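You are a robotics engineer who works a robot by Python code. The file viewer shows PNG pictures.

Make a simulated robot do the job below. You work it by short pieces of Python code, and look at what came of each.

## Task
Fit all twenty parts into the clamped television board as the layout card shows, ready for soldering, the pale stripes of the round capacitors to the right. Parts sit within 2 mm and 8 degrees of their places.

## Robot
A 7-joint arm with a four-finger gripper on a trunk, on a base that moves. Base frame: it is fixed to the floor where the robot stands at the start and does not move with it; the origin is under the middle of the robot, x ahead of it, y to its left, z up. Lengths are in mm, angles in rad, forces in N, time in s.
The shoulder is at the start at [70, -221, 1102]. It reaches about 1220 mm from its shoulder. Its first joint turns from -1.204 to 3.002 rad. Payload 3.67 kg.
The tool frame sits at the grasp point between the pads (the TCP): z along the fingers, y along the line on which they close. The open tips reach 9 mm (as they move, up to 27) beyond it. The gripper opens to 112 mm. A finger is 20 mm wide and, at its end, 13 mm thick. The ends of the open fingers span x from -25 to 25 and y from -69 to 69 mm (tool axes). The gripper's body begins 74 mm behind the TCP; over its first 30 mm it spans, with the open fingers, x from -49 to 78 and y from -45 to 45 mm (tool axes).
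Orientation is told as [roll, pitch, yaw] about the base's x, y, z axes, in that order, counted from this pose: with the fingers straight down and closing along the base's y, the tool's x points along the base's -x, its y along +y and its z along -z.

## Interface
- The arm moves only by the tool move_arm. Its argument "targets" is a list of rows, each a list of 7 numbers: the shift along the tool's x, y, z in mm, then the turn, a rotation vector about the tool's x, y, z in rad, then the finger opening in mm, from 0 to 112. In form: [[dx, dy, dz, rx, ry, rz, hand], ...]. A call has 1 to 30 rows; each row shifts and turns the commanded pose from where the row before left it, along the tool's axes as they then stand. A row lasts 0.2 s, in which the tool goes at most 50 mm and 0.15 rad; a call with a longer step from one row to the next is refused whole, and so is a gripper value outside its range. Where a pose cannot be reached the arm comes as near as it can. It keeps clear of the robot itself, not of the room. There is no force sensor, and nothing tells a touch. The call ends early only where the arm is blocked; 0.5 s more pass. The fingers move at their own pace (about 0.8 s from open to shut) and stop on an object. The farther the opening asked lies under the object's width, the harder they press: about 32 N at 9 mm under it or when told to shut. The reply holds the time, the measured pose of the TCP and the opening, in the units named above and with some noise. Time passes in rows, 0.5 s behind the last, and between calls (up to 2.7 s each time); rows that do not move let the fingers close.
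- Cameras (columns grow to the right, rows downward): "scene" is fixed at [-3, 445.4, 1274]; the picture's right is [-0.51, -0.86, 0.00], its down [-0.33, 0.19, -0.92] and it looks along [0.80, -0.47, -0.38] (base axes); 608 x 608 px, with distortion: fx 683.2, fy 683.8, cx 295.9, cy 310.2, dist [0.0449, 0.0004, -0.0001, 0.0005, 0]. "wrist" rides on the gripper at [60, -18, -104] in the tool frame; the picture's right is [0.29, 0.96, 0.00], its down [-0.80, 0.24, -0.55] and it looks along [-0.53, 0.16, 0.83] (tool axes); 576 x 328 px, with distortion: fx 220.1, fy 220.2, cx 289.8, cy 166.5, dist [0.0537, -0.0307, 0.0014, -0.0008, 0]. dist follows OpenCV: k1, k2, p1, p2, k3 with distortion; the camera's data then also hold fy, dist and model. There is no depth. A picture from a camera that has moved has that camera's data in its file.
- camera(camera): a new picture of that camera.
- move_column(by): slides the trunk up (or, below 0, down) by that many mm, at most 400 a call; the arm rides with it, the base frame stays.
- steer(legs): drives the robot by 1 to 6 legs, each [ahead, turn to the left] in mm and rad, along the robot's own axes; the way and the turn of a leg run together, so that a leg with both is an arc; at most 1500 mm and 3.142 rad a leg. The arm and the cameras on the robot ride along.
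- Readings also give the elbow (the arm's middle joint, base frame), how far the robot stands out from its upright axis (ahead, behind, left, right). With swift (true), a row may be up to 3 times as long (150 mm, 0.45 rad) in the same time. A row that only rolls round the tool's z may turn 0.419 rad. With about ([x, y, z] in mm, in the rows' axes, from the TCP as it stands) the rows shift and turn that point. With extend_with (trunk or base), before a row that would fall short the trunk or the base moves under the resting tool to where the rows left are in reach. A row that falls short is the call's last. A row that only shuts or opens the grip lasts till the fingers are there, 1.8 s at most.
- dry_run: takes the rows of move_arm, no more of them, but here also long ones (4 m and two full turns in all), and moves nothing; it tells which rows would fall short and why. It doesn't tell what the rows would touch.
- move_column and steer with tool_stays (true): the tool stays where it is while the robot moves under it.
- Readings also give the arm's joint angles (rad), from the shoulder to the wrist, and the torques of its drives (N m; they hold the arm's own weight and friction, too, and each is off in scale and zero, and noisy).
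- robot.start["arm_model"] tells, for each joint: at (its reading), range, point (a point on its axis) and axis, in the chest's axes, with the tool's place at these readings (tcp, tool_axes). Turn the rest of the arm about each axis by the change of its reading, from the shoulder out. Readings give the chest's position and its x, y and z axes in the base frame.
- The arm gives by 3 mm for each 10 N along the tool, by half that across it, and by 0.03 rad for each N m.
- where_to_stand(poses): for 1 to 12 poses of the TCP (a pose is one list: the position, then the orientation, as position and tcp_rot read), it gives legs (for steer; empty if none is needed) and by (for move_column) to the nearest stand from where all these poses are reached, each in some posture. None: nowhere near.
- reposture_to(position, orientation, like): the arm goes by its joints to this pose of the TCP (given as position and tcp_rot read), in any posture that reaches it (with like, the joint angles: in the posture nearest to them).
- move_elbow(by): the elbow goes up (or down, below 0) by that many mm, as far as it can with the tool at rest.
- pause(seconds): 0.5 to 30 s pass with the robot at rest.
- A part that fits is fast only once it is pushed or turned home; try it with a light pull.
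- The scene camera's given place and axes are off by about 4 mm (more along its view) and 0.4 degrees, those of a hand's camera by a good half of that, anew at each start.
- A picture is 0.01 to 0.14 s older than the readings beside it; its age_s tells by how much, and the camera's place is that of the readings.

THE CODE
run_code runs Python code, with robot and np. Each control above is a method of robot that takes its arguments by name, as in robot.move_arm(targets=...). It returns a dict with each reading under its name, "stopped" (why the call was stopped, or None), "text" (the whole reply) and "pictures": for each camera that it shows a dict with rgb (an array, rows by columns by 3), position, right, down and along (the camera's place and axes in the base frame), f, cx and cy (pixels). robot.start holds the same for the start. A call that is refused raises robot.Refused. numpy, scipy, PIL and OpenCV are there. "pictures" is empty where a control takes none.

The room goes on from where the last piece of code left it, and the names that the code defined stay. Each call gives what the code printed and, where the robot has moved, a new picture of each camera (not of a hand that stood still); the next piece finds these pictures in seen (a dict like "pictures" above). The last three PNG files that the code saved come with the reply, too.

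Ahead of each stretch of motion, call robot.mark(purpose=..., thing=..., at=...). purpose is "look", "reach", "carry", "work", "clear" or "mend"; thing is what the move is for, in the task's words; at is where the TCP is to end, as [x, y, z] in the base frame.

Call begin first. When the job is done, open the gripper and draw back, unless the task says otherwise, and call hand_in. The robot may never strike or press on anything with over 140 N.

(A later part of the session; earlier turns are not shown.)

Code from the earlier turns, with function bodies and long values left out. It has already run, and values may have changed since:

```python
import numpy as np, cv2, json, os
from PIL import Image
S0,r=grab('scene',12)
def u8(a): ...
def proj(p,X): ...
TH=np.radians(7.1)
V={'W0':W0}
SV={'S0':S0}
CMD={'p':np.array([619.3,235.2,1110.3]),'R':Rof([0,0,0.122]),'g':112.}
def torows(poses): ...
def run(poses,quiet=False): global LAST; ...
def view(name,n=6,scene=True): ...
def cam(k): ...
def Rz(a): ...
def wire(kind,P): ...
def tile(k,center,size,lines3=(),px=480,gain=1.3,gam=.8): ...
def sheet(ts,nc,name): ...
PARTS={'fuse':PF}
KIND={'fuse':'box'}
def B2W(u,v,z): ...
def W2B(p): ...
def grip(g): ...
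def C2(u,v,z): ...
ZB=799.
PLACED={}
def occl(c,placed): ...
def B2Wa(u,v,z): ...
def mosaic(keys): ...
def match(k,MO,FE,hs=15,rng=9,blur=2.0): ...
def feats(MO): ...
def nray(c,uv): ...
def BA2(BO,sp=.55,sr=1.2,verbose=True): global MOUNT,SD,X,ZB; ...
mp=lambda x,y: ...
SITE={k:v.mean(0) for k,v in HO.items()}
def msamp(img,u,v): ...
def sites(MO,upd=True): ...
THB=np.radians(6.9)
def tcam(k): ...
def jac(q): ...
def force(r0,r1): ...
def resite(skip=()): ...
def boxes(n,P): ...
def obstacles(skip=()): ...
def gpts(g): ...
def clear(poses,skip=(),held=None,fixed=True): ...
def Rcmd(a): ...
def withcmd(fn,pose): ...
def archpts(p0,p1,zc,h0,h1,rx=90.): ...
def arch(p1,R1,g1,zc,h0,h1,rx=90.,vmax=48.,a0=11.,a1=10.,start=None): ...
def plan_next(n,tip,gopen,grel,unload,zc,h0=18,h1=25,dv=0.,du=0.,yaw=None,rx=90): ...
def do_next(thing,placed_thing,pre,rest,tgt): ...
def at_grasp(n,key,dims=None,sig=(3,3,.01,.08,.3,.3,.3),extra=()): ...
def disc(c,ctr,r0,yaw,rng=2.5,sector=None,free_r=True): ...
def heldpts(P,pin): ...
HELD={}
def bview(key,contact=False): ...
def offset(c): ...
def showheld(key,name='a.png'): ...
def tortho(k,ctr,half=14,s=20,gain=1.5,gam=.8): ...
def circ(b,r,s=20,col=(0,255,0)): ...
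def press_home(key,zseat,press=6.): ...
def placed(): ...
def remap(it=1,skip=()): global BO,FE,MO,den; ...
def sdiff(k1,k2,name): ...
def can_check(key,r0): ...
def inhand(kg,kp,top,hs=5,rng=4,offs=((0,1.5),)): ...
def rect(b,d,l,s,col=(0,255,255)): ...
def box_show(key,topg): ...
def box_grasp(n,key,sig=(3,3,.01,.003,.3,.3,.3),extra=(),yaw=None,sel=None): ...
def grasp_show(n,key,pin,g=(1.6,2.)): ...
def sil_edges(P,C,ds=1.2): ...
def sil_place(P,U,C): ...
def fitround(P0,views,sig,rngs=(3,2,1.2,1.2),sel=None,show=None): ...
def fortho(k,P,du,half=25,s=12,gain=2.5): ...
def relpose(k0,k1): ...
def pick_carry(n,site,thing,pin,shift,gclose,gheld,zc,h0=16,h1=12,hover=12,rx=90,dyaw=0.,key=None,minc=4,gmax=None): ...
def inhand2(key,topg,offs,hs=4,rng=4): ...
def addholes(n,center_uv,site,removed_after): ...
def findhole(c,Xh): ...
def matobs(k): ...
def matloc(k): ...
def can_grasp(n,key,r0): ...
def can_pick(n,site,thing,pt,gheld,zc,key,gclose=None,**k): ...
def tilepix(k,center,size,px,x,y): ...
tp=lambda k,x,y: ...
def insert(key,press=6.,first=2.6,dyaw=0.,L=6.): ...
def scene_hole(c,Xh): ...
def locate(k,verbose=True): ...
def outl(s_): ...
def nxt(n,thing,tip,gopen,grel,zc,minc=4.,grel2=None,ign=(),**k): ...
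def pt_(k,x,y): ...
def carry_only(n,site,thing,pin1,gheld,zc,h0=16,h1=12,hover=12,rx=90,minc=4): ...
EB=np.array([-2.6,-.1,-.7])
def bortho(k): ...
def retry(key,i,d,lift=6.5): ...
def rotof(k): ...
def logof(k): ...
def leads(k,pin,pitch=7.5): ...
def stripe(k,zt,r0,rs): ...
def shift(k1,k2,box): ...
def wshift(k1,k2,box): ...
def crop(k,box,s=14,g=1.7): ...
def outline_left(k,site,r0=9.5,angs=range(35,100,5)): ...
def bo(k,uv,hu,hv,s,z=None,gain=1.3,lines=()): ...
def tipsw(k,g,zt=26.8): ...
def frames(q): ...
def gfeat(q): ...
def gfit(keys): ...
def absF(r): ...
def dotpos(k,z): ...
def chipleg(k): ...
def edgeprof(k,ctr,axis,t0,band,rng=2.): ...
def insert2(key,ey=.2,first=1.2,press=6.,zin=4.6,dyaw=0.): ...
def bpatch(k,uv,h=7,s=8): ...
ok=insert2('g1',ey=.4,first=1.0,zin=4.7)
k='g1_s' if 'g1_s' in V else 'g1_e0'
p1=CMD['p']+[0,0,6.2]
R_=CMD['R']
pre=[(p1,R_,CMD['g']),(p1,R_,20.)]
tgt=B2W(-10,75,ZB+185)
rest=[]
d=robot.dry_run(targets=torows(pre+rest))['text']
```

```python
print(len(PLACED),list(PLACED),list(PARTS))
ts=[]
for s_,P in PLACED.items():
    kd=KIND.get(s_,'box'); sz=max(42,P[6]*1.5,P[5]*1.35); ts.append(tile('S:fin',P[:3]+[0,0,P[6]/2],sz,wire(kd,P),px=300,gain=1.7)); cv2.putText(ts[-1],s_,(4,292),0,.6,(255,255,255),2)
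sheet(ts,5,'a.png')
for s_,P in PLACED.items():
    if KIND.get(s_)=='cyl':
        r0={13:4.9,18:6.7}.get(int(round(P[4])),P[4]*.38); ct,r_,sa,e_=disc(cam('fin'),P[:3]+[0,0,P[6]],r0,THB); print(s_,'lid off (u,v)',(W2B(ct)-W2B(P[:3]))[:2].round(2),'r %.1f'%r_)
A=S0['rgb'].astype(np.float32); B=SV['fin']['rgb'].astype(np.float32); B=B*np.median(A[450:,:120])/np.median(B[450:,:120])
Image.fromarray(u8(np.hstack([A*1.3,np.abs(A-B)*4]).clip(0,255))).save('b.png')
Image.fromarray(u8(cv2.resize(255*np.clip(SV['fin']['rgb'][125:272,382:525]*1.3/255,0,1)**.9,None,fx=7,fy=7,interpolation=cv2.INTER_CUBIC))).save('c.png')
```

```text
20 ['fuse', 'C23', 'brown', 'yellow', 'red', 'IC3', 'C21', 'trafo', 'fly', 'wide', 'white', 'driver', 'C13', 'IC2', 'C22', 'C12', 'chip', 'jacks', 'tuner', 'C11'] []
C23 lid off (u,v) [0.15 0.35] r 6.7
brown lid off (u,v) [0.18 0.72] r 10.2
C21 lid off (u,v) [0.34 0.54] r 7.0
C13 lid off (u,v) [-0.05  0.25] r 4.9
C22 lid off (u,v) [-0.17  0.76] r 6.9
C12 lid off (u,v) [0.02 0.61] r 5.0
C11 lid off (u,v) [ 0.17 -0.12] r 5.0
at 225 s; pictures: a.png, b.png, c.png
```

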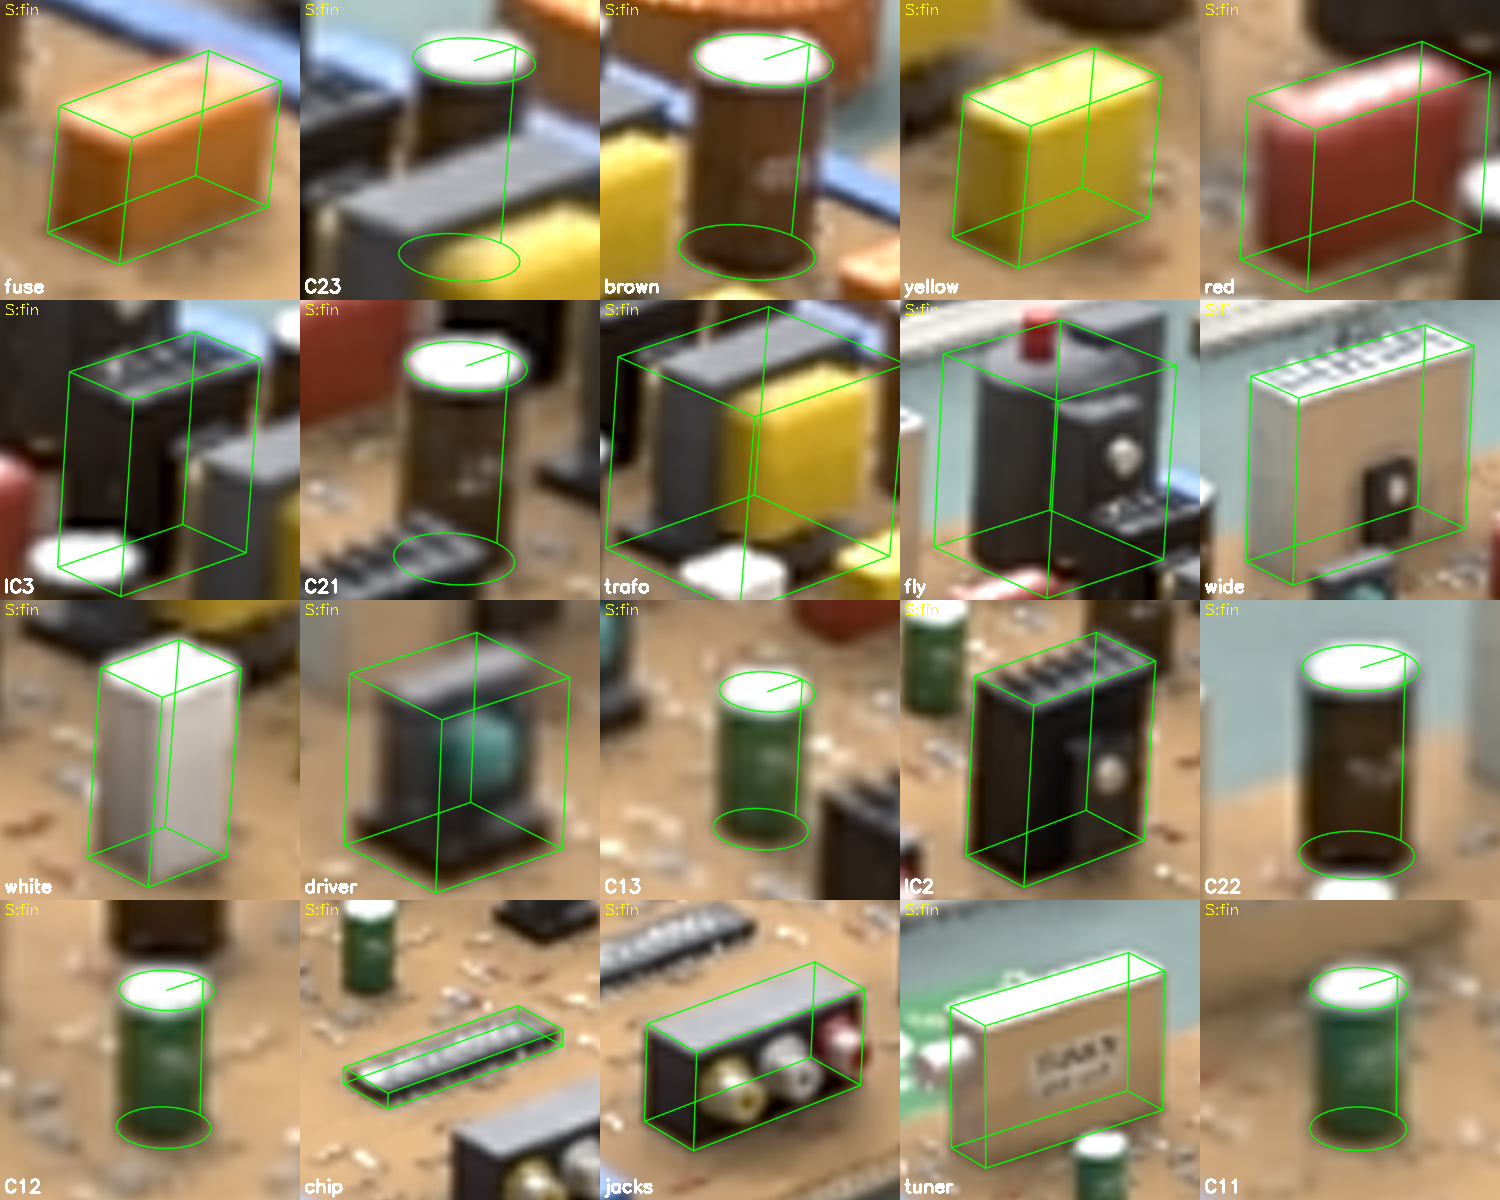

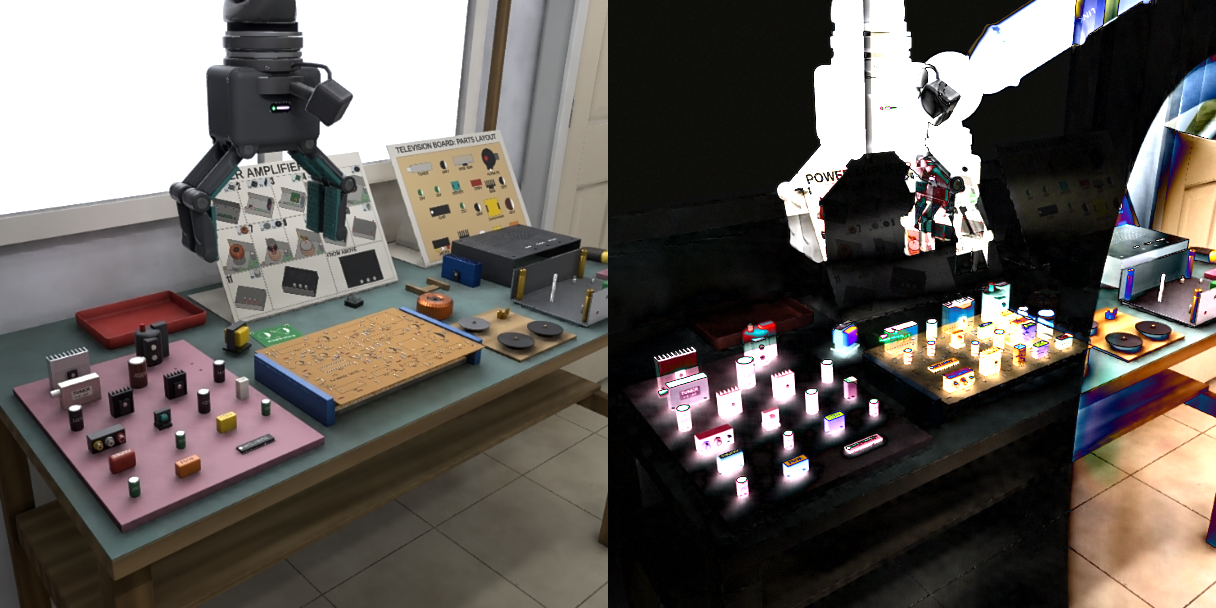

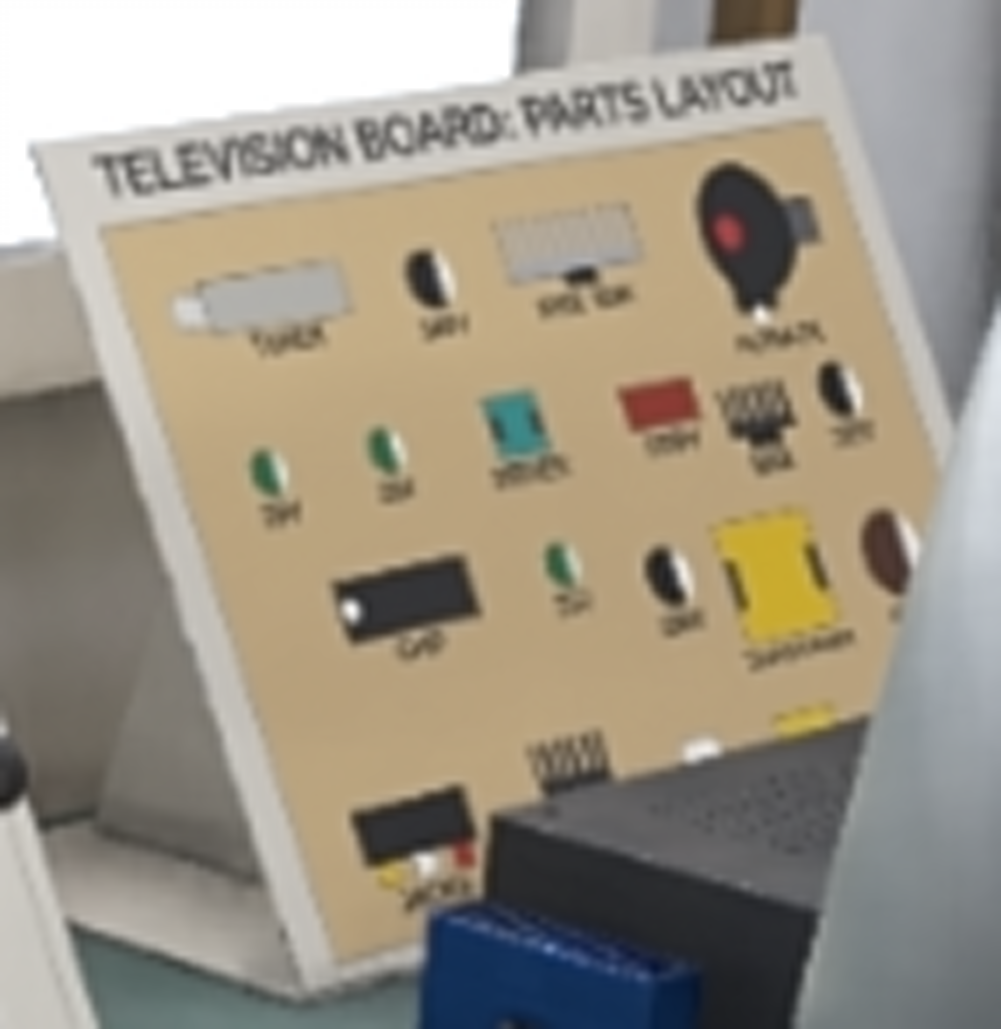

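Request:
hand_in()

```text
Handed in.
```

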